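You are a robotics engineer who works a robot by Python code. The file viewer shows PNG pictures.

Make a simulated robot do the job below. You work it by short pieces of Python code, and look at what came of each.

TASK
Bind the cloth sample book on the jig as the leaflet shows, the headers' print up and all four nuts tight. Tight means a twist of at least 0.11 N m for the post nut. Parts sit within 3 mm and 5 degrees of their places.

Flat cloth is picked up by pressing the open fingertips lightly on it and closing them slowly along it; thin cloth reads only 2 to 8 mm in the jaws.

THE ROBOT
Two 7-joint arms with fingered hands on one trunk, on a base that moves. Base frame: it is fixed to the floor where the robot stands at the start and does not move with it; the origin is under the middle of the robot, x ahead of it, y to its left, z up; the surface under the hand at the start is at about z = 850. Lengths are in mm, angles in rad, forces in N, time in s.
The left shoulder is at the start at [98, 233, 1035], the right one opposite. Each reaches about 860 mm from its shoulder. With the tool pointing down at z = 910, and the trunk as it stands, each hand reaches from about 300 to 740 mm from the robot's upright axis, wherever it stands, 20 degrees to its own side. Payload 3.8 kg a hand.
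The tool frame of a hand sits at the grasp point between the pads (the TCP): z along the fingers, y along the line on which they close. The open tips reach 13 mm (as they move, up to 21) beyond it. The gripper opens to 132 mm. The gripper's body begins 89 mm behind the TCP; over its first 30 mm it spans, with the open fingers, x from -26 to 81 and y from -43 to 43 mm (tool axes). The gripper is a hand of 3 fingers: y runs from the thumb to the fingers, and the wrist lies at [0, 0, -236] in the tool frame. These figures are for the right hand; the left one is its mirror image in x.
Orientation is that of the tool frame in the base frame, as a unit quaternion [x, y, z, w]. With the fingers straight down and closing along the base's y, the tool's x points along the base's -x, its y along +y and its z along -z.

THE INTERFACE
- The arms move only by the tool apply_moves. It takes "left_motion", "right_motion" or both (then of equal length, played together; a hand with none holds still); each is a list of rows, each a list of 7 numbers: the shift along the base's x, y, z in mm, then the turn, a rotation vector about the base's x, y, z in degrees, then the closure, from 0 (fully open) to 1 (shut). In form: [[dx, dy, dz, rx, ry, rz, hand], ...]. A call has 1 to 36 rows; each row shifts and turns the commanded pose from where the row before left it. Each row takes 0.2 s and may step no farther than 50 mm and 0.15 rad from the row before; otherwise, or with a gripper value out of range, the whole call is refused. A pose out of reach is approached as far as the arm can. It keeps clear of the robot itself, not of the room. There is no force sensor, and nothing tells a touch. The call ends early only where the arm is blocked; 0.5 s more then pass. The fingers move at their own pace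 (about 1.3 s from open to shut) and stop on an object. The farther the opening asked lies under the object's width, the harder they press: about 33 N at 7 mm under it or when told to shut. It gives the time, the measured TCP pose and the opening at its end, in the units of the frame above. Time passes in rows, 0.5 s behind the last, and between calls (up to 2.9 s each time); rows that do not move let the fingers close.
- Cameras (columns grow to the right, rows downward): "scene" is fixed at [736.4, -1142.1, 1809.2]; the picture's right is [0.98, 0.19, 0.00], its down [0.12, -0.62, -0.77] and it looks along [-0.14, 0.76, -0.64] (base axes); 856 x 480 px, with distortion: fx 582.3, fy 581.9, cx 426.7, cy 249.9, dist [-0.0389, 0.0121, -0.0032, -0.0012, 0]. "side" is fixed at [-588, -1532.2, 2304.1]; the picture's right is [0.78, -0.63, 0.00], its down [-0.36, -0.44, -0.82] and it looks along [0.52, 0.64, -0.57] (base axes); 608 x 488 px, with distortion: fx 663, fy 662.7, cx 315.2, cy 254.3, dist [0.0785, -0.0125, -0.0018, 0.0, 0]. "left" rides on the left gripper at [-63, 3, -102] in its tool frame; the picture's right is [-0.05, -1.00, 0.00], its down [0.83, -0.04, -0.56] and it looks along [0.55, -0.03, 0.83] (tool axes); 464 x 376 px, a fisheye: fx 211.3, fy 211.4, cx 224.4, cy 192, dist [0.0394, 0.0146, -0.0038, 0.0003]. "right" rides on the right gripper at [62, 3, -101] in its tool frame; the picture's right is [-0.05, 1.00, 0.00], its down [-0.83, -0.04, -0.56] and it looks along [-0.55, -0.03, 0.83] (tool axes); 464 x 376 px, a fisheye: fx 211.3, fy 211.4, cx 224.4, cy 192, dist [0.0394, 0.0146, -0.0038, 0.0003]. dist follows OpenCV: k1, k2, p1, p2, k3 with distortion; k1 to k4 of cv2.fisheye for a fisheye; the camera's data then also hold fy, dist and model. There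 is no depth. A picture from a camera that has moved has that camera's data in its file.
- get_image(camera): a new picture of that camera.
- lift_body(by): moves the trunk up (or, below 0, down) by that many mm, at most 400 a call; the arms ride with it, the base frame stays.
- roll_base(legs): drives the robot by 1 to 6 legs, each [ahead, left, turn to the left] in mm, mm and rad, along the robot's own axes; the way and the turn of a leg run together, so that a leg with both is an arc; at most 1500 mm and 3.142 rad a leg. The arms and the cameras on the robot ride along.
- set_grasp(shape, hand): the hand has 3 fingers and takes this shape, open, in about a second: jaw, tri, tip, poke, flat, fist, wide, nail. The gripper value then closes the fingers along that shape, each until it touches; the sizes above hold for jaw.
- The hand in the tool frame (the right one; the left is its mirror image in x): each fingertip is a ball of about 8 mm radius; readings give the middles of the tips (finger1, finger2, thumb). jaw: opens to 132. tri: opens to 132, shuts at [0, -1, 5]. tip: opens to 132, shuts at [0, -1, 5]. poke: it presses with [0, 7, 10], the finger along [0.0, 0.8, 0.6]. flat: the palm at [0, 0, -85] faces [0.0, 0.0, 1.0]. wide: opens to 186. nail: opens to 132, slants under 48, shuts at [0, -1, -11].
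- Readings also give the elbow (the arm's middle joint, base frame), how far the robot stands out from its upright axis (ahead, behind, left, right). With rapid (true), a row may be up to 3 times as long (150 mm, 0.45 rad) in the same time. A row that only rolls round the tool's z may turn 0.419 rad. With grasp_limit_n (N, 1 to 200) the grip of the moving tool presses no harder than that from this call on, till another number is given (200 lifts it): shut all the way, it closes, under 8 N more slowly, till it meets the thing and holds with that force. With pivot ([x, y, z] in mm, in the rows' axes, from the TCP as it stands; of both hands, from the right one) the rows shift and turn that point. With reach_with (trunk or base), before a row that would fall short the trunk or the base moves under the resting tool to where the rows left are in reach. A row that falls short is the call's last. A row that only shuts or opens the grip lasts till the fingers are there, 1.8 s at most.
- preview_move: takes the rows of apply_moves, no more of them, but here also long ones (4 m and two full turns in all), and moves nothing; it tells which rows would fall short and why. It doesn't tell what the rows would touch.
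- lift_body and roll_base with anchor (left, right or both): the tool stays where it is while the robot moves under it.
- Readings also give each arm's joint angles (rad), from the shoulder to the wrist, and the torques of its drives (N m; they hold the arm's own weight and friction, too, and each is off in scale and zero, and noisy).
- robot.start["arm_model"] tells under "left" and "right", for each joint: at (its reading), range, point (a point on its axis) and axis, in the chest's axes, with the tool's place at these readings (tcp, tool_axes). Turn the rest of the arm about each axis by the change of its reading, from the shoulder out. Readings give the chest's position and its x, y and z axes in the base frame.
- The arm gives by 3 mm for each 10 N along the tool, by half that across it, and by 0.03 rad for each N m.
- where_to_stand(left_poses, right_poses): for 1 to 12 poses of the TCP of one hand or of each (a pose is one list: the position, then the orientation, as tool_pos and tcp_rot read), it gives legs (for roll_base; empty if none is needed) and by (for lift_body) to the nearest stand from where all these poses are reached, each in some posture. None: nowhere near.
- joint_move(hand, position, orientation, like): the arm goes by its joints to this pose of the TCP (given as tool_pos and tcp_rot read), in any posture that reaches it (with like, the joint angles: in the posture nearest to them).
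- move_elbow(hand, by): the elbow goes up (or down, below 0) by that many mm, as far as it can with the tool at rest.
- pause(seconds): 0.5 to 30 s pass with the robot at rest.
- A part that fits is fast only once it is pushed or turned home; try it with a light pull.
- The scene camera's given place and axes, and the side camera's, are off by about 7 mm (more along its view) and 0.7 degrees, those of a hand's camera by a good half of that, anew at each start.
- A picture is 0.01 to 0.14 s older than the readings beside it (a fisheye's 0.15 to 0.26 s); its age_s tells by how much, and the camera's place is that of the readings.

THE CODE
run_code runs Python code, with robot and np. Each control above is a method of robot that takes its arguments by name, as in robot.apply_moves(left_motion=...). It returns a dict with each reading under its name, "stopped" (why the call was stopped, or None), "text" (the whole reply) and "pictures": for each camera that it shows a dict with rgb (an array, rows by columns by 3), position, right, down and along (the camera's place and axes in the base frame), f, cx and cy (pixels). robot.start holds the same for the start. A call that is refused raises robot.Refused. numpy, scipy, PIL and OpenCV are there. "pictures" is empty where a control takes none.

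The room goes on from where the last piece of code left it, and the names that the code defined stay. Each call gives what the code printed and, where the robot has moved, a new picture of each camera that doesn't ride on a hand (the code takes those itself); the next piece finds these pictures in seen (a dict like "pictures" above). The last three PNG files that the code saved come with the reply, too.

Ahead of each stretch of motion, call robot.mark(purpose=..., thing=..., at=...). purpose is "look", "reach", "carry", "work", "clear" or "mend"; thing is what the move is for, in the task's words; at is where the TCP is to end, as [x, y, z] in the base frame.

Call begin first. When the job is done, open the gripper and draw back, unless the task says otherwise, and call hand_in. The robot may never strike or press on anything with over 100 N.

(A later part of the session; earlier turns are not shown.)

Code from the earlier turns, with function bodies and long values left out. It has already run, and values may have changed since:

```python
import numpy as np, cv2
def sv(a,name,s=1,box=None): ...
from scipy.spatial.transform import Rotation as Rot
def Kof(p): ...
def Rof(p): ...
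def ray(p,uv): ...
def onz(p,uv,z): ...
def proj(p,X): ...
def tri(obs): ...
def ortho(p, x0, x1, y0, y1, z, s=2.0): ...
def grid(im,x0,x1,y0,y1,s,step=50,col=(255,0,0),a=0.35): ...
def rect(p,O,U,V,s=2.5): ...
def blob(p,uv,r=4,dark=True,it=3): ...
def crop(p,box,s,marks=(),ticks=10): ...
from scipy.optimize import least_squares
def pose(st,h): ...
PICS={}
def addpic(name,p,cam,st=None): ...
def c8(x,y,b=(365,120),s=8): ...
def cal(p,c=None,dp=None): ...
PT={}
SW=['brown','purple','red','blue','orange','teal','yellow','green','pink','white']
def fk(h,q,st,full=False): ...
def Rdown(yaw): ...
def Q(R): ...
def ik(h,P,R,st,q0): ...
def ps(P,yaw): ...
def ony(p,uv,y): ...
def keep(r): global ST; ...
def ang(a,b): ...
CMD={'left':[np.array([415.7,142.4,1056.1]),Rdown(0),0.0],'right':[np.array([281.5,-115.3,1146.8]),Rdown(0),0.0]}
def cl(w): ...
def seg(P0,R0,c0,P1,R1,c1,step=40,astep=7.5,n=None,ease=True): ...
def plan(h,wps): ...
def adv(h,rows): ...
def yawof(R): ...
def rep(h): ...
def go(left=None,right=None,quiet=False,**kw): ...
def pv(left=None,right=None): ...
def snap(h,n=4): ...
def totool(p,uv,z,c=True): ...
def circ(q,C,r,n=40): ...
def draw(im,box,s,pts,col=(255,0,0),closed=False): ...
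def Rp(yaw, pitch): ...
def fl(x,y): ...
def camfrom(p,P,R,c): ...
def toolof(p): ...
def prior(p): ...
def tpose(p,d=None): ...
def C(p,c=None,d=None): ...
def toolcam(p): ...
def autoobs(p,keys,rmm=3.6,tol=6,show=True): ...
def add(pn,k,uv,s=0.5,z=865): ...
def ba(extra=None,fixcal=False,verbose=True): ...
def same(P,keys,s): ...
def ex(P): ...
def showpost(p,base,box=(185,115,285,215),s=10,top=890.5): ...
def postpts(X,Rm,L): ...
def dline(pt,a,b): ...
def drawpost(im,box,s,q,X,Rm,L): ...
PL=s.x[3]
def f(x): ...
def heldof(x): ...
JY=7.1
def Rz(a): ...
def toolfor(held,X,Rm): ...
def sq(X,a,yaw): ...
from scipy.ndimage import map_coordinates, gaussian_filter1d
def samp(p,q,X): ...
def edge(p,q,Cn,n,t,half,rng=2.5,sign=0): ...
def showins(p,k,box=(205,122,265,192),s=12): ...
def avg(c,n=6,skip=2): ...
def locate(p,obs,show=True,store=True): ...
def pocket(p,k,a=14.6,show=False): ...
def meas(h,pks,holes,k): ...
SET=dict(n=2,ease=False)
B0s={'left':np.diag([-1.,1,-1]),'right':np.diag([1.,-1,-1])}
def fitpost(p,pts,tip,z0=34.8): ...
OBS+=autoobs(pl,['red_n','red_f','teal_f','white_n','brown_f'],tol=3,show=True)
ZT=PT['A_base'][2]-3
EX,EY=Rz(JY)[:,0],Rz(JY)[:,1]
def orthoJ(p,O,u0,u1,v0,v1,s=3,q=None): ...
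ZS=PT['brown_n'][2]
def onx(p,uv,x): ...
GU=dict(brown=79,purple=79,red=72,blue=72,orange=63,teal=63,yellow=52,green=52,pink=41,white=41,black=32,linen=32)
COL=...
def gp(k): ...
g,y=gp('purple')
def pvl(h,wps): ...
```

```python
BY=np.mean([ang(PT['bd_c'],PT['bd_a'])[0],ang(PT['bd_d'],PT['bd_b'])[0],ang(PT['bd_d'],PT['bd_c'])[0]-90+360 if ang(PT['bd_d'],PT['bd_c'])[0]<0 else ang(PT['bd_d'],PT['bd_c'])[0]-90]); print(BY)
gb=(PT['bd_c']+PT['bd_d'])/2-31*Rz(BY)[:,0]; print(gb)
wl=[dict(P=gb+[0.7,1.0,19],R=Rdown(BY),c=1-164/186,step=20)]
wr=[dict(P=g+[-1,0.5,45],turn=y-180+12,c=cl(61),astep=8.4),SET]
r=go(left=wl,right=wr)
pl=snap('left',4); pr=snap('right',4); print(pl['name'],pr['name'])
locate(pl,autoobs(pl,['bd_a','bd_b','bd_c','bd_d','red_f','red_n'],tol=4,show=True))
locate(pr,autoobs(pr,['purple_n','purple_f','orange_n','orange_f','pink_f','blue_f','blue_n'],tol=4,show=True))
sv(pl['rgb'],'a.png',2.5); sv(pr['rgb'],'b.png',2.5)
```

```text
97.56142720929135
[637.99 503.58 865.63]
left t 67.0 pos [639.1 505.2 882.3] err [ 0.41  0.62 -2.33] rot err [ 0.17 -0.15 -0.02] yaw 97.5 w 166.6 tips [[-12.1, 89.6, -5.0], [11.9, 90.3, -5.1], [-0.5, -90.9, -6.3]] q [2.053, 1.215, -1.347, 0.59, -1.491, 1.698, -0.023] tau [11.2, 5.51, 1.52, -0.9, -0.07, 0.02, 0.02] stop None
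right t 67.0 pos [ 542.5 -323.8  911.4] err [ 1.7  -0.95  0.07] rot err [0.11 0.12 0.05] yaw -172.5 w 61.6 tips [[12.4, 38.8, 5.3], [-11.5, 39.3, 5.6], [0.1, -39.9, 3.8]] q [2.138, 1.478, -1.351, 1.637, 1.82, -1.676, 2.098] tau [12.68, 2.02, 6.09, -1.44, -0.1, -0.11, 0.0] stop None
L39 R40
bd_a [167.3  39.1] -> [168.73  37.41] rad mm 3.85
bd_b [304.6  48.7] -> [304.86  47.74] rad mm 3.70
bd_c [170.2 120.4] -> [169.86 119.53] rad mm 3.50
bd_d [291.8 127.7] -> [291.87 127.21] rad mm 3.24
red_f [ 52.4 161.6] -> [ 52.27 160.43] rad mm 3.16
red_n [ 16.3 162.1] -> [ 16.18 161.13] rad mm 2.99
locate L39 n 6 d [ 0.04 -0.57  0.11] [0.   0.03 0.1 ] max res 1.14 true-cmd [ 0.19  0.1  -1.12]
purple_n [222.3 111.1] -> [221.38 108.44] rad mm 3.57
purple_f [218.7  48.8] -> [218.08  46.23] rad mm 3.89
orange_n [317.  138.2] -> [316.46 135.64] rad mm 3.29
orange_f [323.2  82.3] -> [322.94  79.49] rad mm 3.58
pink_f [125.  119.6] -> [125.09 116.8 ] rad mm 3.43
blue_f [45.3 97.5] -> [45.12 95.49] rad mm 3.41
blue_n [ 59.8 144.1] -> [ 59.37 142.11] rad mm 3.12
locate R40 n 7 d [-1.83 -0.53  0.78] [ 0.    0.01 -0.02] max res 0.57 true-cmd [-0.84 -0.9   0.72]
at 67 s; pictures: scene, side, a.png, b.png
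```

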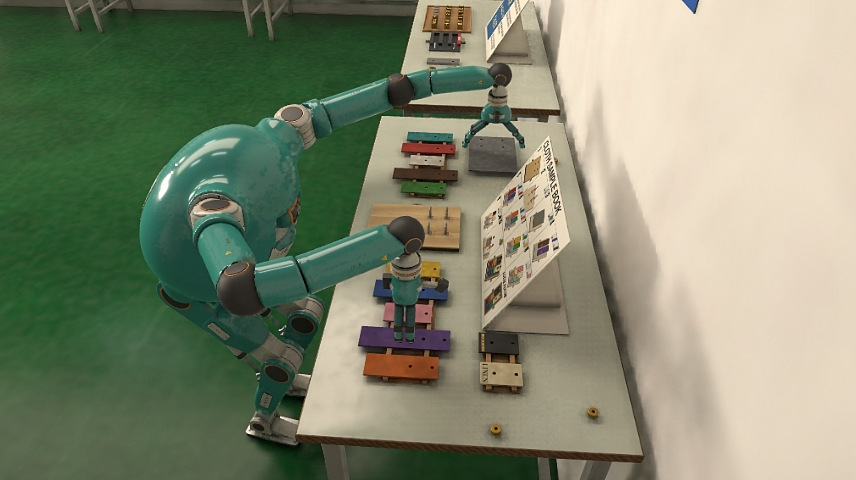

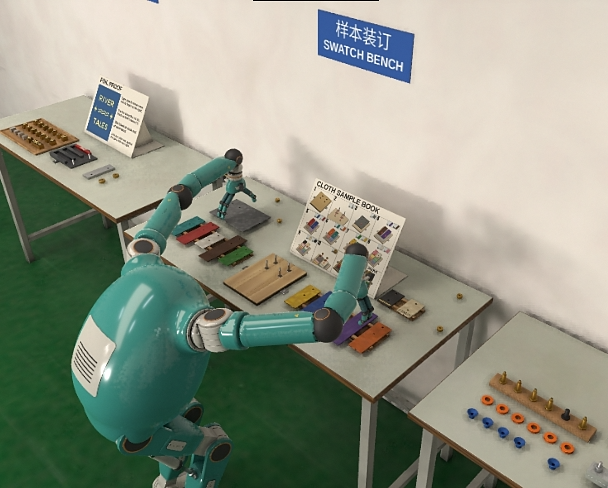

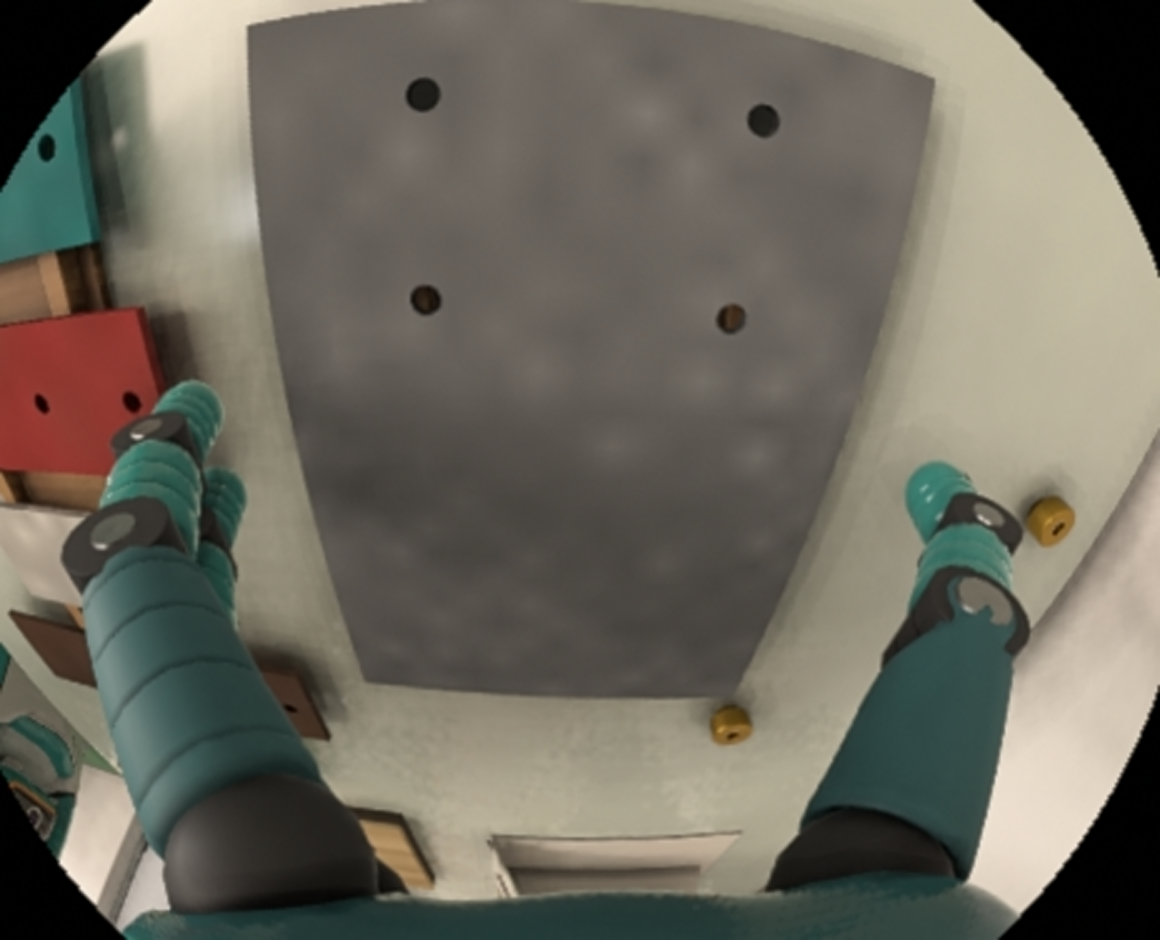

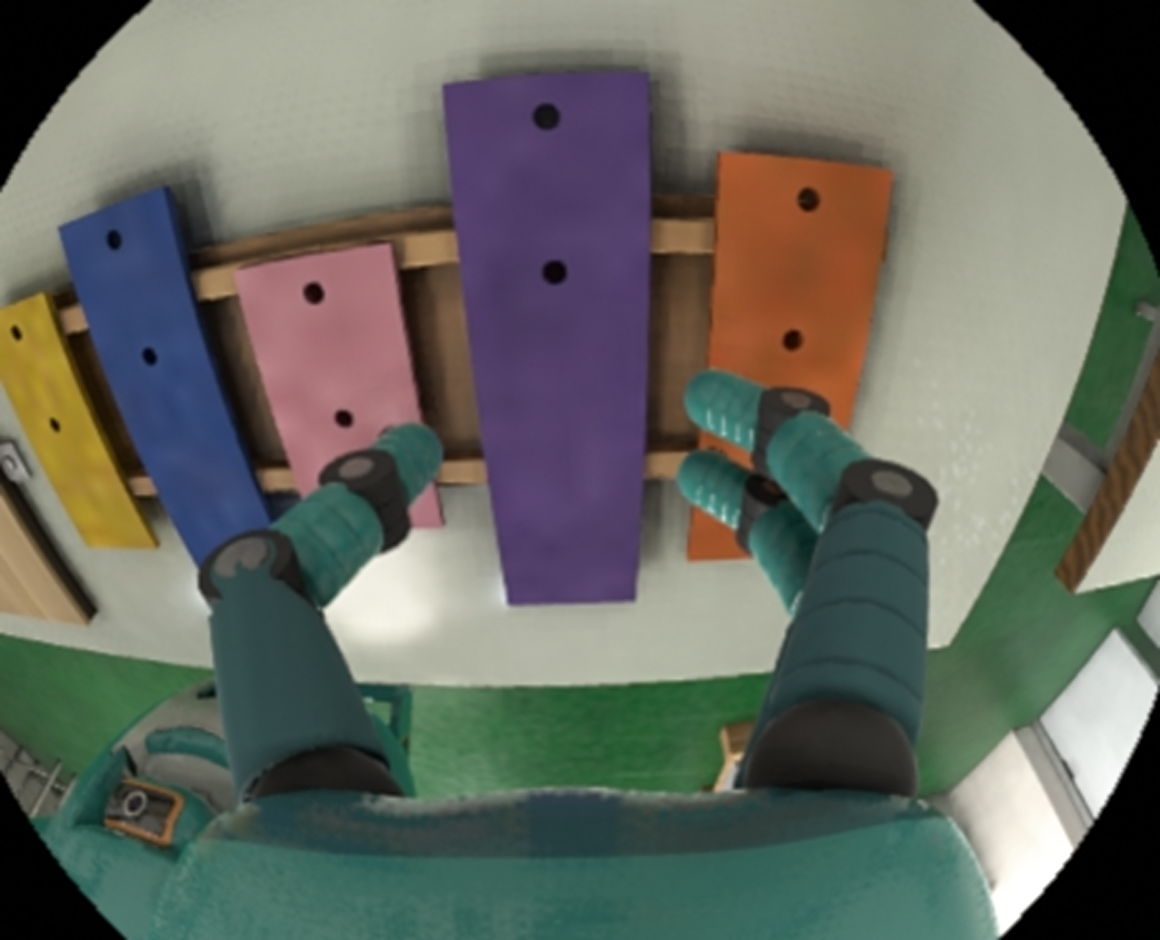

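```python
def holefit(p,q,X,Rm=np.eye(3),r0=3.55,rng=1.5,its=2,sign=0,full=False):
    X=np.array(X,float); th=np.arange(36)*np.pi/18; D=np.outer(np.cos(th),Rm[:,0])+np.outer(np.sin(th),Rm[:,1])
    for it in range(its):
        s=np.arange(r0-rng-0.6,r0+rng+0.61,0.05)
        I=samp(p,q,X+s[None,:,None]*D[:,None,:])
        I=gaussian_filter1d(I,0.6,axis=0,mode='wrap')
        G=gaussian_filter1d(I,5,axis=1,order=1,mode='nearest')
        g=np.linalg.norm(G,axis=2) if sign==0 else np.clip(sign*G.mean(2),0,None)
        g=g*(np.abs(s-r0)<=rng+0.3)
        rr=[];ww=[]
        for gi in g:
            i=np.argmax(gi); w=np.clip(gi-0.6*gi[i],0,None); lo=i;hi=i
            while lo>0 and w[lo]>0: lo-=1
            while hi<len(s)-1 and w[hi]>0: hi+=1
            rr.append((w[lo:hi+1]*s[lo:hi+1]).sum()/max(w[lo:hi+1].sum(),1e-9)); ww.append(gi[i])
        rr=np.array(rr); Pp=np.c_[rr*np.cos(th),rr*np.sin(th)]
        f=lambda x: np.r_[np.hypot(Pp[:,0]-x[0],Pp[:,1]-x[1])-x[2],(x[2]-r0)*0.5]
        so=least_squares(f,[0,0,r0],loss='cauchy',f_scale=0.12); X=X+Rm[:,:2]@so.x[:2]; rng=min(rng,1.0)
    res=so.fun[:-1]
    return X,so.x[2],np.median(np.abs(res)),np.median(ww)*20
def autoobs2(p,keys,tol=4,show=False):
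    out=[]; q=C(p)
    for o in autoobs(p,keys,tol=tol,show=False):
        k=o[1]
        if not np.all(np.isfinite(o[2])): continue
        X0=onz(q,o[2],PT[k][2])[0]; X,rad,res,st=holefit(p,q,X0)
        d=X-q['position']; inc=np.degrees(np.arccos(-d[2]/np.linalg.norm(d)))
        ok=abs(rad-3.5)<0.5 and res<0.2
        if show: print(k,'d',X-PT[k],'blob',X0-X,'r %.2f res %.2f st %.0f inc %.0f'%(rad,res,st,inc),ok)
        if ok: out.append((p['name'],k,proj(q,X)[0],0.15 if inc<45 else 0.3))
    return out
OBS[:]=[o for o in OBS if o[0] not in(pl['name'],pr['name'])]
OBS+=autoobs2(pl,['bd_a','bd_b','bd_c','bd_d','red_f','red_n','teal_f','brown_f'],show=True)
OBS+=autoobs2(pr,['purple_n','purple_f','orange_n','orange_f','pink_f','pink_n','blue_f','blue_n','yellow_n','yellow_f'],show=True)
for k,v in dict(bd_FL=(247,26),bd_FR=(936,78),bd_NL=(366,681)).items(): add('L39',k,c8(*v,(0,0),2.5),0.5)
add('L39','nut3',c8(1057,527,(0,0),2.5),0.8); add('L39','nut4',c8(732,733,(0,0),2.5),0.8)
ba(ex,verbose=2)
for k in ['bd_a','bd_b','bd_c','bd_d','bd_NL','bd_NR','bd_FL','bd_FR']: print(k,PT[k],(PT[k]-(PT['bd_c']+PT['bd_d'])/2)@Rz(97.5))
print(PT['pk_LN'],PT['brown_n'],PT['A_base'])
```

```text
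bd_a d [0.5  0.28 0.  ] blob [0.   0.02 0.  ] r 3.58 res 0.01 st 116 inc 16 True
bd_b d [0. 0. 0.] blob [-0.07  0.06  0.  ] r 3.55 res 0.02 st 116 inc 20 True
bd_c d [-0.32 -0.23  0.  ] blob [0.04 0.05 0.  ] r 3.54 res 0.04 st 104 inc 20 True
bd_d d [ 0.11 -0.16  0.  ] blob [-0.15 -0.08  0.  ] r 3.57 res 0.04 st 84 inc 24 True
red_f d [-0.13  0.07  0.  ] blob [0.15 0.04 0.  ] r 3.47 res 0.09 st 62 inc 50 True
red_n d [ 0.08 -0.05  0.  ] blob [0.05 0.02 0.  ] r 3.41 res 0.04 st 58 inc 57 True
teal_f d [ 0.06 -0.09  0.  ] blob [ 0.09 -0.01  0.  ] r 3.58 res 0.04 st 84 inc 50 True
brown_f d [ 0.09 -0.19  0.  ] blob [0.07 0.2  0.  ] r 3.35 res 0.10 st 24 inc 64 True
purple_n d [-0.06  0.3   0.  ] blob [0.03 0.   0.  ] r 3.51 res 0.03 st 67 inc 11 True
purple_f d [-0.02  0.01  0.  ] blob [0.02 0.01 0.  ] r 3.62 res 0.04 st 66 inc 5 True
orange_n d [0.02 0.03 0.  ] blob [-0.03  0.16  0.  ] r 3.42 res 0.05 st 65 inc 30 True
orange_f d [ 0.14 -0.19  0.  ] blob [-0.02 -0.03  0.  ] r 3.53 res 0.04 st 69 inc 25 True
pink_f d [ 0.17 -0.35  0.  ] blob [ 0.07 -0.1   0.  ] r 3.48 res 0.04 st 106 inc 29 True
pink_n d [-0.04  0.25  0.  ] blob [ 0.06 -0.06  0.  ] r 3.31 res 0.03 st 91 inc 35 True
blue_f d [-0.11 -0.03  0.  ] blob [0.03 0.05 0.  ] r 3.47 res 0.03 st 48 inc 45 True
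blue_n d [-0.12  0.18  0.  ] blob [ 0.02 -0.04  0.  ] r 3.34 res 0.04 st 49 inc 46 True
yellow_n d [-0.26  0.31  0.  ] blob [-0.02 -0.08  0.  ] r 3.34 res 0.05 st 55 inc 57 True
cost 246.2 ext 0.32
scene [-2.09 -1.64 -0.55] [-0.25  0.14 -0.54] +- [2.24 1.9  2.2 ] [0.07 0.09 0.1 ]
left [-3.34 -0.88  2.35] [-0.35 -0.26 -0.24] +- [0.27 0.34 0.49] [0.07 0.05 0.04]
right [  0.43   2.04 -11.27] [ 0.05  0.04 -0.06] +- [0.25 0.36 0.47] [0.07 0.04 0.04]
L39 n13 rms 0.16 worst nut4 [-0.34 -0.53] true-read [-0.17 -0.37  1.03] true-cam [ 0.34 -0.48 -1.17] rot [0.   0.07 0.03]
R40 n9 rms 0.05 worst pink_f [-0.06  0.1 ] true-read [-1.71  0.32  0.4 ] true-cam [-0.28 -0.82  0.67] rot [ 0.01  0.01 -0.03]
bd_a [593.36 574.73 865.82] [45.16 34.84 -0.01]
bd_b [662.98 583.66 865.83] [ 44.93 -35.36  -0.01]
bd_c [598.96 530.03 865.84] [ 0.12 35.11  0.  ]
bd_d [668.62 538.97 865.83] [ -0.12 -35.11  -0.  ]
bd_NL [578.52 376.88 865.82] [-149.06   75.37   -0.01]
bd_NR [728.58 395.16 865.83] [-150.53  -75.79   -0.01]
bd_FL [551.42 589.24 865.84] [65.02 74.52  0.  ]
bd_FR [700.37 608.77 865.83] [ 64.94 -75.7   -0.01]
[508.25 117.53 864.05] [493.8  333.61 866.12] [323.94 265.28 853.76]
at 67 s; pictures: none, as the robot has not moved
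```

```python
BY=97.3
gb=(PT['bd_a']+PT['bd_b']+PT['bd_c']+PT['bd_d'])/4-53.5*Rz(BY)[:,0]
P,R=tpose(pl); tg=gb+[0,0,-0.8]-R@np.array([0,-0.4,0]); d=tg-P; print(d,yawof(R))
r=go(left=[dict(d=d,n=3,c=1-158/186,R=Rz(BY-yawof(R))@CMD['left'][1]),SET])
pl=snap('left',4); locate(pl,autoobs2(pl,['bd_a','bd_b','bd_c','bd_d','red_f','red_n','teal_f'])); P,R=tpose(pl); print(R.T@(gb-P))
sv(pl['rgb'],'a.png',2)
```

```text
[ -1.55  -1.1  -18.3 ] 97.54114301233274
left t 68.4 pos [638.2 502.5 865.9] err [ 1.06 -0.98 -0.43] rot err [ 0.17 -0.15  0.22] yaw 97.5 w 151.9 tips [[-12.8, 87.5, -2.2], [12.1, 87.4, -2.3], [0.4, -88.4, -3.3]] q [2.011, 1.239, -1.339, 0.66, -1.477, 1.665, 0.014] tau [11.28, 6.08, 1.94, -0.77, -0.01, 0.01, 0.03] stop None
locate L41 n 5 d [-0.5  -0.39 -0.17] [-0.    0.01  0.  ] max res 0.08 true-cmd [ 0.34 -1.26 -0.43]
[-1.51 -0.5   0.07]
at 68 s; pictures: scene, side, a.png
```

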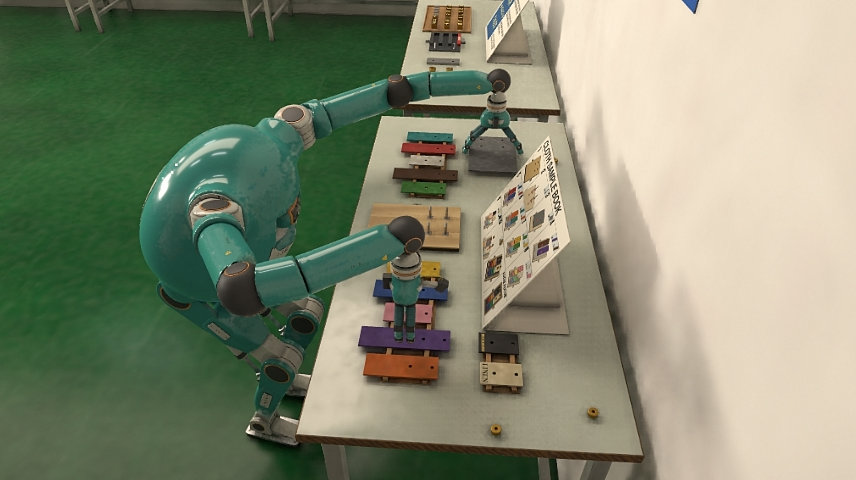

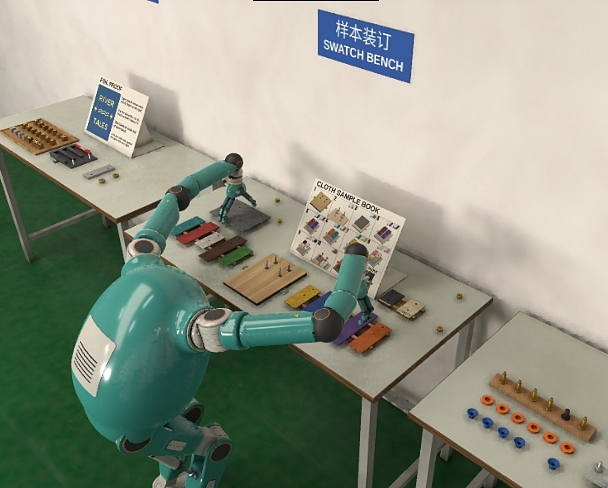

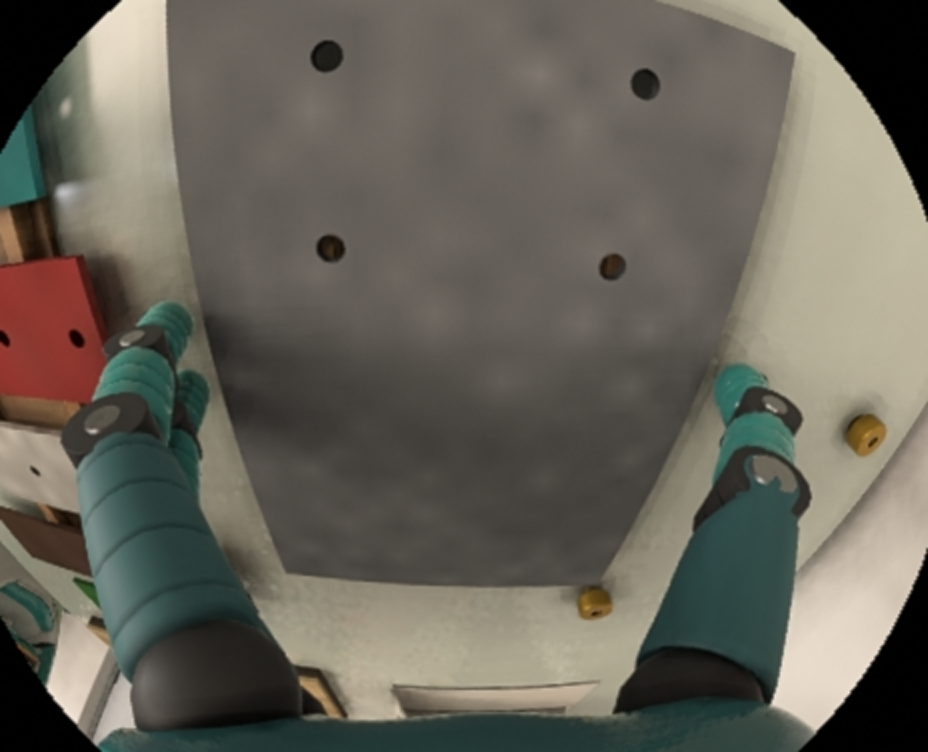

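```python
r=go(left=[dict(d=(0,0,-1.2),n=1)],quiet=True)
r=go(left=[dict(c=1-141/186,n=1),dict(n=2)],grasp_limit_n=14)
robot.mark(purpose='carry',thing='back board',at=[481,79,874])
r=go(left=[dict(d=(0,0,8),n=2),dict(d=(-6,-6,27),n=2),SET])
pl=snap('left',4); print(pl['name']); sv(pl['rgb'],'a.png',2)
S1=avg('scene',4); sv(crop(S1,(440,100,550,190),8),'b.png')
```

```text
left t 70.2 pos [638.9 501.9 864. ] err [ 1.76 -1.58 -1.13] rot err [ 0.17 -0.15  0.22] yaw 97.5 w 147.9 tips [[-11.7, 80.8, 0.7], [12.0, 81.6, 1.0], [-0.1, -80.7, -0.2]] q [2.009, 1.239, -1.339, 0.658, -1.477, 1.665, 0.014] tau [10.25, 6.56, 1.95, -0.65, 0.0, 0.07, 0.02] stop None
left t 71.5 pos [631.5 496.5 897.8] err [ 0.36 -0.98 -2.33] rot err [ 0.17 -0.15  0.22] yaw 97.5 w 147.3 tips [[-11.7, 80.8, 0.7], [12.0, 81.6, 1.0], [-0.1, -80.7, -0.2]] q [2.07, 1.267, -1.333, 0.702, -1.489, 1.726, 0.044] tau [11.44, 5.31, 2.38, -1.08, -0.05, 0.06, -0.1] stop None
L42
at 72 s; pictures: scene, side, a.png, b.png
```

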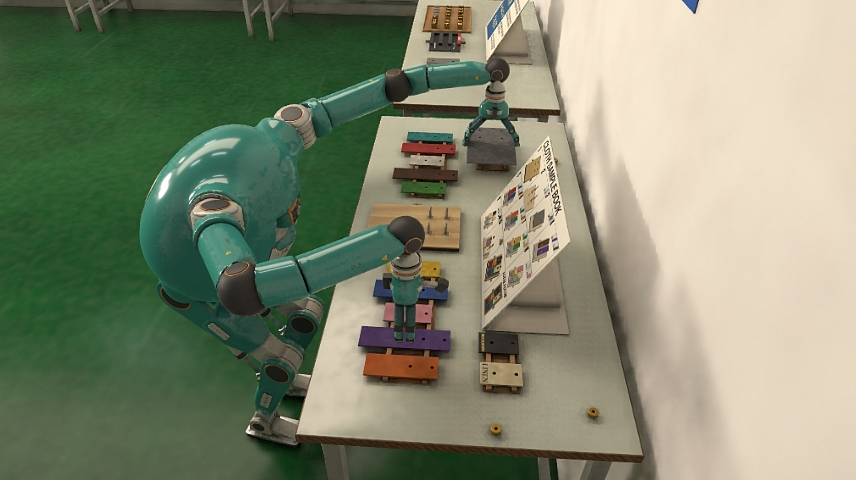

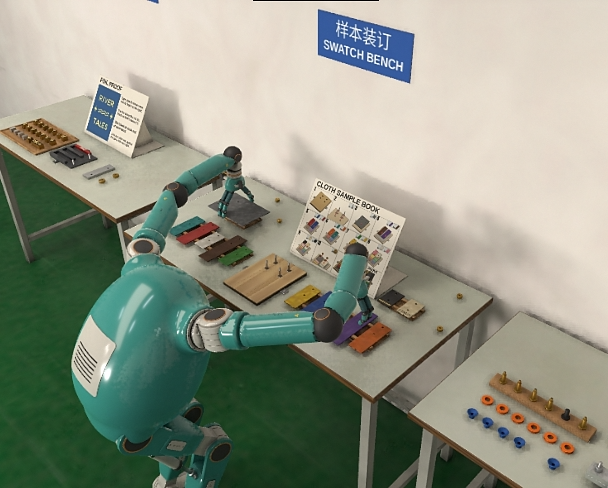

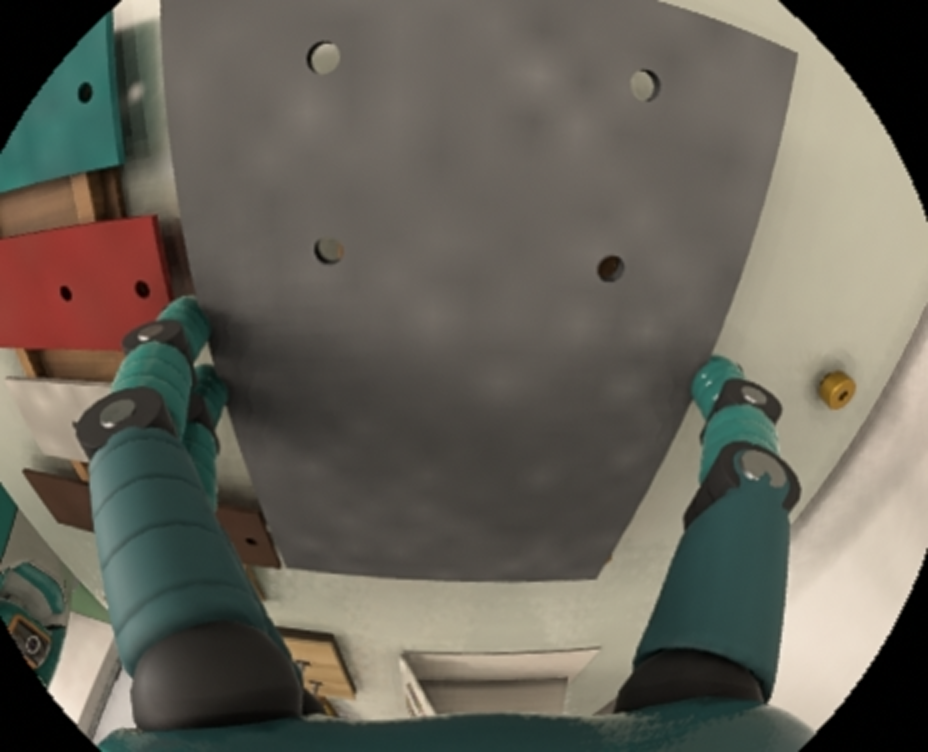

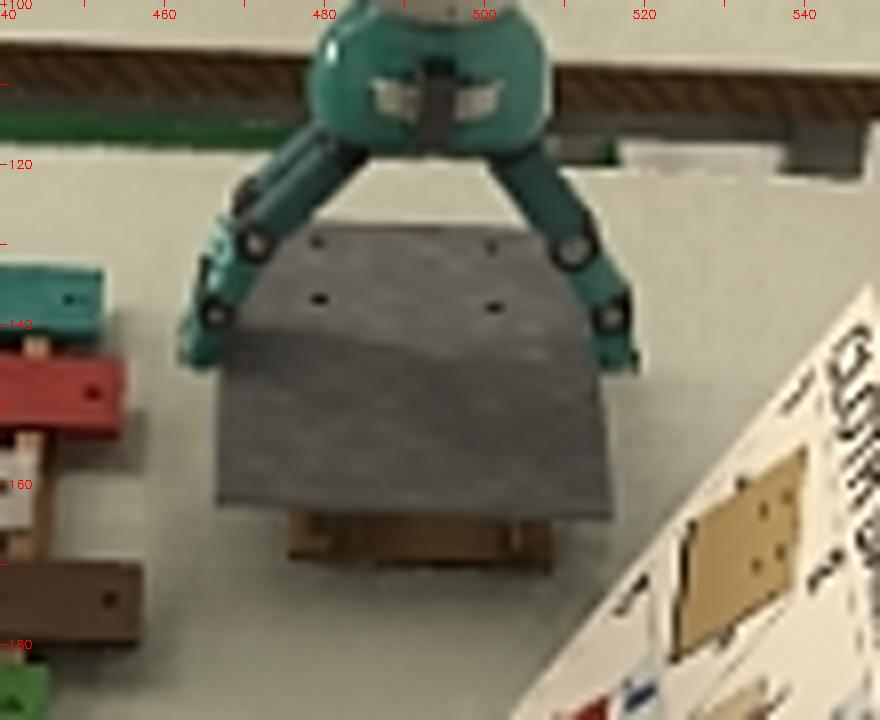

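```python
DIM={'board':dict(far=20,near=-195,w=150,holes=[(0,35),(0,-35),(-45,35),(-45,-35)],r=3.57,t=3)}
for ks,L in((('brown','purple'),193),(('red','blue'),171.5),(('orange','teal'),150),(('yellow','green'),128.5),(('pink','white'),107),(('black','linen'),85)):
    for k in ks: DIM[k]=dict(far=12,near=12-L,w=56,holes=[(0,0),(-45,0)],r=3.57,t=3)
def fingermask(p):
    q=toolcam(p); m=np.zeros(p['rgb'].shape[:2],np.uint8)
    for t in p['tips']:
        t=np.array(t,float); sg=np.sign(t[1]); ay=abs(t[1])
        dip=np.array([t[0],sg*np.interp(ay,[8,20,45,74,100],[24,34,55,69,88]),t[2]-20]); pip=np.array([t[0],sg*np.interp(ay,[8,20,45,74,100],[40,45,55,57,62]),-50]); mc=np.array([t[0],sg*30,-95])
        for a,b,r in((t,dip,9.5),(dip,pip,14),(pip,mc,16)):
            for s in np.linspace(0,1,8): cv2.fillPoly(m,[np.round(circ(q,a+(b-a)*s,r)).astype(np.int32)],1)
    H,W=m.shape; Y,X=np.mgrid[:H,:W]; m[np.hypot(X-p['cx'],Y-p['cy'])>238]=1; m[Y>(352 if p['cam']=='left' else 312)]=1
    return m
def platefit(p,q,k,X0,R0,sig=(3,3,0.02),show=False,holes=True,rngs=(3,1.2,0.8),free=False,use='LRNF'):
    D=DIM[k]; X=np.array(X0,float); Rm=R0.copy(); msk=fingermask(p) if 'tips' in p else np.zeros(p['rgb'].shape[:2],np.uint8); H,W=msk.shape; o=np.array(q['position'],float); ex_=np.zeros(4)
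    for rng in rngs:
        cam=(o-X)@Rm; M=[];N=[];T=[]
        for u in np.arange(D['near']+4,D['far']-3,3.):
            for sg,tag in((1,'L'),(-1,'R')):
                if sg*cam[1]<D['w']/2+3 and tag in use: M.append((u,sg*D['w']/2));N.append((0,sg));T.append(0)
        for v in np.arange(-D['w']/2+4,D['w']/2-3,2.):
            if cam[0]<D['far']+6 and 'F' in use: M.append((D['far'],v));N.append((1,0));T.append(1)
            if cam[0]>D['near']-3 and 'N' in use: M.append((D['near'],v));N.append((-1,0));T.append(2)
        if holes:
            for h in D['holes']:
                sh=(cam[:2]-np.array(h))/cam[2]*D['t']
                for a in np.arange(0,360,10)*np.pi/180:
                    n=np.array([np.cos(a),np.sin(a)])
                    if holes=='all' or n@sh>-0.25: M.append(np.array(h)+D['r']*n);N.append(n);T.append(3)
        M=np.c_[np.array(M),np.zeros(len(M))];N=np.c_[np.array(N),np.zeros(len(N))];T=np.array(T)
        Pw=X+M@Rm.T; Nw=N@Rm.T; Tw=np.cross(Nw,Rm[:,2]); uv=proj(q,Pw)
        ok=(uv[:,0]>4)&(uv[:,0]<W-5)&(uv[:,1]>4)&(uv[:,1]<H-5); ok[ok]&=msk[uv[ok,1].round().astype(int),uv[ok,0].round().astype(int)]==0
        M,N,T,Pw,Nw,Tw,uv=[a[ok] for a in(M,N,T,Pw,Nw,Tw,uv)]
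        sc=np.linalg.norm(proj(q,Pw+Nw*0.5)-proj(q,Pw-Nw*0.5),axis=1)  # px per mm
        s=np.arange(-7,7.01,0.1)  # px
        al=np.where(T==3,0.25,1.0)
        I=np.mean([samp(p,q,Pw[:,None,:]+(s[None,:]/sc[:,None])[:,:,None]*Nw[:,None,:]+(a*al)[:,None,None]*Tw[:,None,:]) for a in(-1,0,1)],0)
        g=np.linalg.norm(gaussian_filter1d(I,4,axis=1,order=1,mode='nearest'),axis=2)
        off=[];st=[]
        for gi,c,tt in zip(g,sc,T):
            lim=max(min(rng,2.2 if tt==3 else 9)*c,1.5); gm=gi*(np.abs(s)<=lim); i=np.argmax(gm); w=np.clip(gi-0.6*gi[i],0,None); lo=i;hi=i
            while lo>0 and w[lo]>0 and i-lo<15: lo-=1
            while hi<len(s)-1 and w[hi]>0 and hi-i<15: hi+=1
            off.append((w[lo:hi+1]*s[lo:hi+1]).sum()/max(w[lo:hi+1].sum(),1e-9)/c); st.append(gi[i]*10)
        off=np.array(off); st=np.array(st); ok=st>5
        Ob=Pw+off[:,None]*Nw; dirs=Ob-o
        def f(x):
            Rn=Rot.from_rotvec(x[3:6]).as_matrix()@R0; Xn=np.array(X0)+x[:3]
            t=((Xn-o)@Rn[:,2])/(dirs@Rn[:,2]); Lc=(o+dirs*t[:,None]-Xn)@Rn
            e=x[6:10]
            return np.r_[((((Lc-M)*N).sum(1)-e[T])*sc/0.25)[ok],x[:2]/sig[0],x[2]/sig[1],x[3:5]/sig[2],x[5]/0.1,e/(np.array([5,5,5,1]) if free else np.array([0.12,0.25,0.25,0.1]))]
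        so=least_squares(f,np.r_[X-X0,Rot.from_matrix(Rm@R0.T).as_rotvec(),ex_],loss='cauchy',f_scale=1.5,x_scale=[1,1,1,.01,.01,.01,1,1,1,1])
        X=np.array(X0)+so.x[:3]; Rm=Rot.from_rotvec(so.x[3:6]).as_matrix()@R0; ex_=so.x[6:]
    res=so.fun[:ok.sum()]*0.25
    if show: print(k,'d',so.x[:3],np.degrees(so.x[3:6]),'dims',ex_,'n',[int((T[ok]==i).sum()) for i in range(4)],'med res px',[round(float(np.median(np.abs(res[T[ok]==i]))),2) if (T[ok]==i).any() else None for i in range(4)])
    p['edgepts']=proj(q,Ob[ok])
    return X,Rm
def drawplate(im,box,s,q,k,X,Rm,col=(255,255,0)):
    D=DIM[k]; t=np.linspace(0,1,20)[:,None]; c=np.array([[D['far'],D['w']/2,0],[D['far'],-D['w']/2,0],[D['near'],-D['w']/2,0],[D['near'],D['w']/2,0]],float)
    for i in range(4): draw(im,box,s,proj(q,X+(c[i]*(1-t)+c[(i+1)%4]*t)@Rm.T),col)
    a=np.linspace(0,2*np.pi,30)
    for h in D['holes']: draw(im,box,s,proj(q,X+np.c_[h[0]+D['r']*np.cos(a),h[1]+D['r']*np.sin(a),0*a]@Rm.T),col)
p=PICS['L41']; Xb=(PT['bd_a']+PT['bd_b'])/2
Xw,Rw=platefit(p,C(p),'board',Xb,Rz(97.3),sig=(3,0.02,0.0002),show=True,holes='all',free=True)
P,R=tpose(p); H0=(R.T@(Xw-P)+[0,0,-1.2],R.T@Rw); print(H0[0])
HELD=platefit(pl,toolcam(pl),'board',*H0,show=True); print(HELD[0],Rot.from_matrix(B0s['left'].T@HELD[1]).as_rotvec(degrees=True))
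box=(60,0,420,310); im=crop(pl,box,3.5); drawplate(im,box,3.5,toolcam(pl),'board',*HELD); sv(im,'a.png')
```

```text
board d [-0.04 -0.02  0.23] [-0.    0.02 -0.07] dims [-0.01  0.03 -0.11 -0.02] n [120, 15, 71, 144] med res px [0.06, 0.03, 0.11, 0.08]
[-77.51  -0.84  -1.22]
board d [ 0.51  0.37 -0.04] [-0.13 -1.27 -0.  ] dims [ 0.07  0.13 -0.05  0.02] n [85, 14, 72, 81] med res px [0.07, 0.03, 0.09, 0.13]
[-77.01  -0.47  -1.26] [ 0.21 -1.16 -0.32]
at 72 s; pictures: a.png
```

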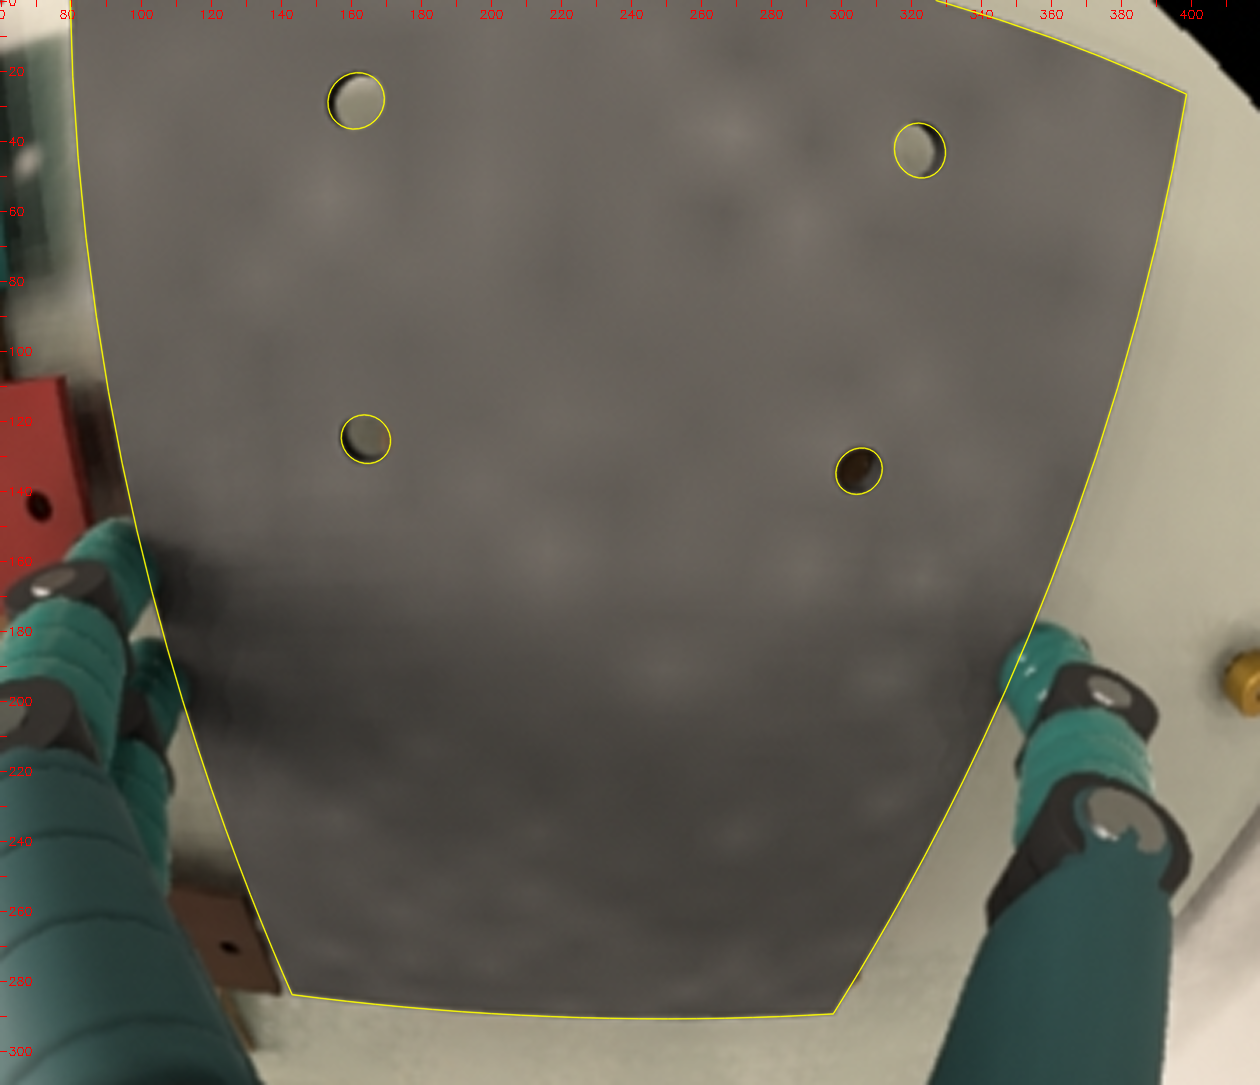

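```python
ZJ=np.mean([PT[k][2] for k in['pk_LN','pk_LF','pk_RN','pk_RF']]); ZTIP=ZJ-3.3+PL
JY=np.mean([ang((PT['pk_LN']+PT['pk_RN'])/2,(PT['pk_LF']+PT['pk_RF'])/2)[0],ang((PT['pk_RN']+PT['pk_RF'])/2,(PT['pk_LN']+PT['pk_LF'])/2)[0]-90]); print(JY,ZJ,ZTIP)
EX,EY=Rz(JY)[:,0],Rz(JY)[:,1]
JC=(PT['pk_LN']+PT['pk_LF']+PT['pk_RN']+PT['pk_RF'])/4
POST={'LF':JC+22.5*EX+35*EY,'LN':JC-22.5*EX+35*EY,'RF':JC+22.5*EX-35*EY,'RN':JC-22.5*EX-35*EY}
def org(k): return JC+22.5*EX if k=='board' else POST[COL[k]+'F']
def at(k,z): return np.r_[org(k)[:2],z]
P,R=toolfor(HELD,at('board',ZTIP+3+4.5),Rz(JY)); print(P,yawof(R))
P=P+[-0.3,0.8,1.6]
w=[dict(P=(560,400,930),R=Rdown(52),ease=False),dict(P=(490,200,935),R=Rz(3)@R,ease=False),dict(P=P+[0,12,12],R=R),dict(P=P,n=2),SET]
pv(left=w)
r=go(left=w)
pl=snap('left',6); print(pl['name']); sv(pl['rgb'],'a.png',2.5)
```

```text
7.120304601557665 864.0586555093655 901.3130974473381
[480.88  78.84 909.11] 7.437893895977979
21 every row is in reach
left fingertips at the last pose, as now bent (base frame): [[481.0, 161.0, 908.0], [457.0, 158.0, 908.0], [490.0, -1.0, 910.0]]
left t 75.8 pos [479.5  78.3 908. ] err [-1.08 -1.34 -2.71] rot err [-0.05 -0.12  0.36] yaw 7.8 w 147.2 tips [[-11.7, 80.8, 0.7], [12.0, 81.6, 1.0], [-0.5, -80.3, 0.9]] q [2.18, 0.986, -1.227, 1.812, -1.314, 1.686, -0.096] tau [11.0, 5.29, 4.2, -1.46, 0.05, -0.04, -0.05] stop None
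L43
at 76 s; pictures: scene, side, a.png
```

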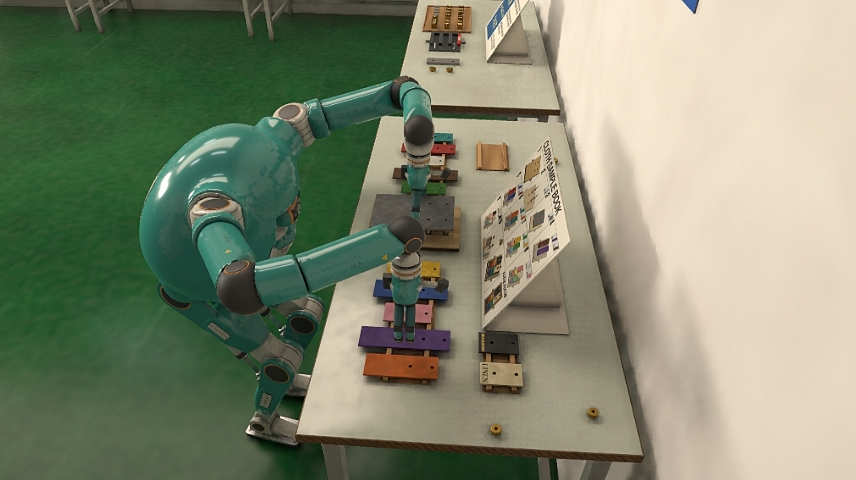

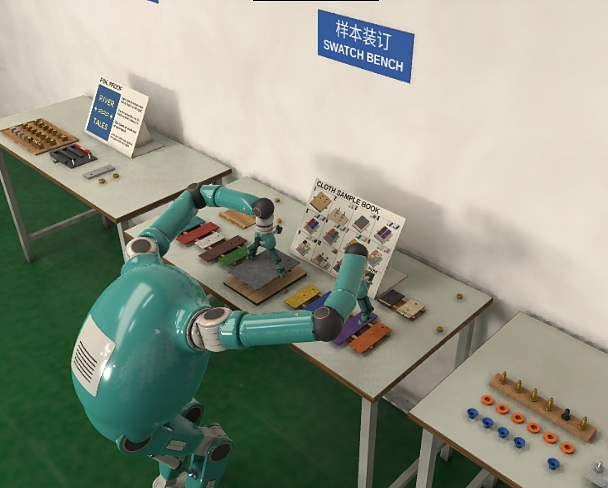

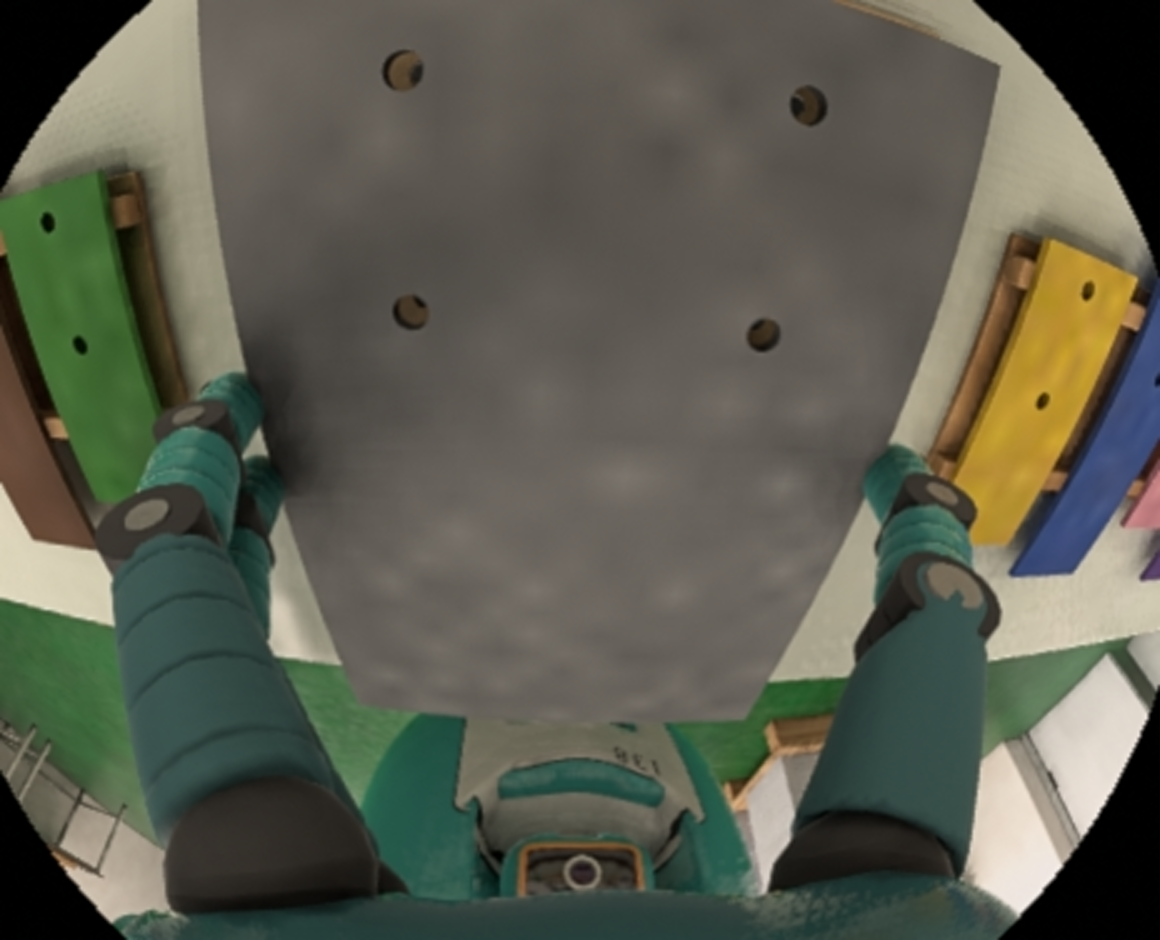

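```python
def posts_of(k): return ['LF','RF','LN','RN'] if k=='board' else [COL[k]+'F',COL[k]+'N']
def relplate(p,k,H):
    P,R=tpose(p); X=P+R@H[0]; Rm=R@H[1]; out=[]
    for h,j in zip(DIM[k]['holes'],posts_of(k)):
        Xh=X+Rm@np.array([h[0],h[1],-DIM[k]['t']]); out.append(np.r_[(Xh-POST[j])[:2],Xh[2]-ZTIP])
    rv=Rot.from_matrix(Rm@Rz(JY).T).as_rotvec(degrees=True)
    print('hole-post',np.round(out,2).tolist(),'rot',rv); return np.array(out),rv
def showholes(p,k,H,s=14,hw=13):
    o=[];o2=[]; q=C(p); qt=toolcam(p); a=np.linspace(0,2*np.pi,30)
    for h,j in zip(DIM[k]['holes'],posts_of(k)):
        c=proj(qt,H[0]+H[1]@np.array([h[0],h[1],0]))[0].round().astype(int); c[1]=max(c[1],hw); box=(c[0]-hw,c[1]-hw,c[0]+hw,c[1]+hw)
        pp=dict(p); g=p['rgb'][box[1]:box[3],box[0]:box[2]].astype(float); gain=200/np.percentile(g,98); pp['rgb']=np.clip(p['rgb']*gain,0,255).astype(np.uint8)
        im0=crop(pp,box,s,ticks=5); im=im0.copy(); drawplate(im,box,s,qt,k,*H)
        draw(im,box,s,proj(q,np.c_[POST[j][0]+2*np.cos(a),POST[j][1]+2*np.sin(a),0*a+ZTIP]),(0,255,255))
        draw(im,box,s,proj(q,np.c_[POST[j][0]+2.7*np.cos(a),POST[j][1]+2.7*np.sin(a),0*a+ZTIP-1.5]),(255,0,255))
        o.append(im0);o2.append(im)
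    return np.vstack([np.hstack(o),np.hstack(o2)])
locate(pl,autoobs2(pl,['green_n','green_f','yellow_n','yellow_f'],show=True))
HELD=platefit(pl,toolcam(pl),'board',*HELD,show=True)
rel,rv=relplate(pl,'board',HELD)
sv(showholes(pl,'board',HELD),'a.png')
```

```text
green_n d [-0.22 -0.45  0.  ] blob [ 0.06 -0.03  0.  ] r 3.50 res 0.08 st 56 inc 51 True
green_f d [-0.21 -0.52  0.  ] blob [0.02 0.05 0.  ] r 3.46 res 0.09 st 64 inc 50 True
yellow_n d [ 0.75 -0.38  0.  ] blob [-0.18  0.11  0.  ] r 3.52 res 0.11 st 76 inc 54 True
yellow_f d [ 0.63 -0.46  0.  ] blob [-0.18  0.11  0.  ] r 3.52 res 0.08 st 73 inc 53 True
locate L43 n 4 d [-0.22  0.46 -0.01] [ 0.01  0.   -0.12] max res 0.18 true-cmd [-0.76 -0.31 -1.46]
board d [-0.22  0.05 -0.85] [ 0.02 -0.75 -0.01] dims [-0.13 -0.05 -0.27  0.06] n [88, 12, 56, 81] med res px [0.05, 0.05, 0.22, 0.08]
hole-post [[-0.98, 0.89, 5.61], [-0.67, 0.93, 5.71], [-0.95, 0.69, 4.92], [-0.64, 0.73, 5.02]] rot [ 0.03 -0.89  0.26]
at 76 s; pictures: a.png
```

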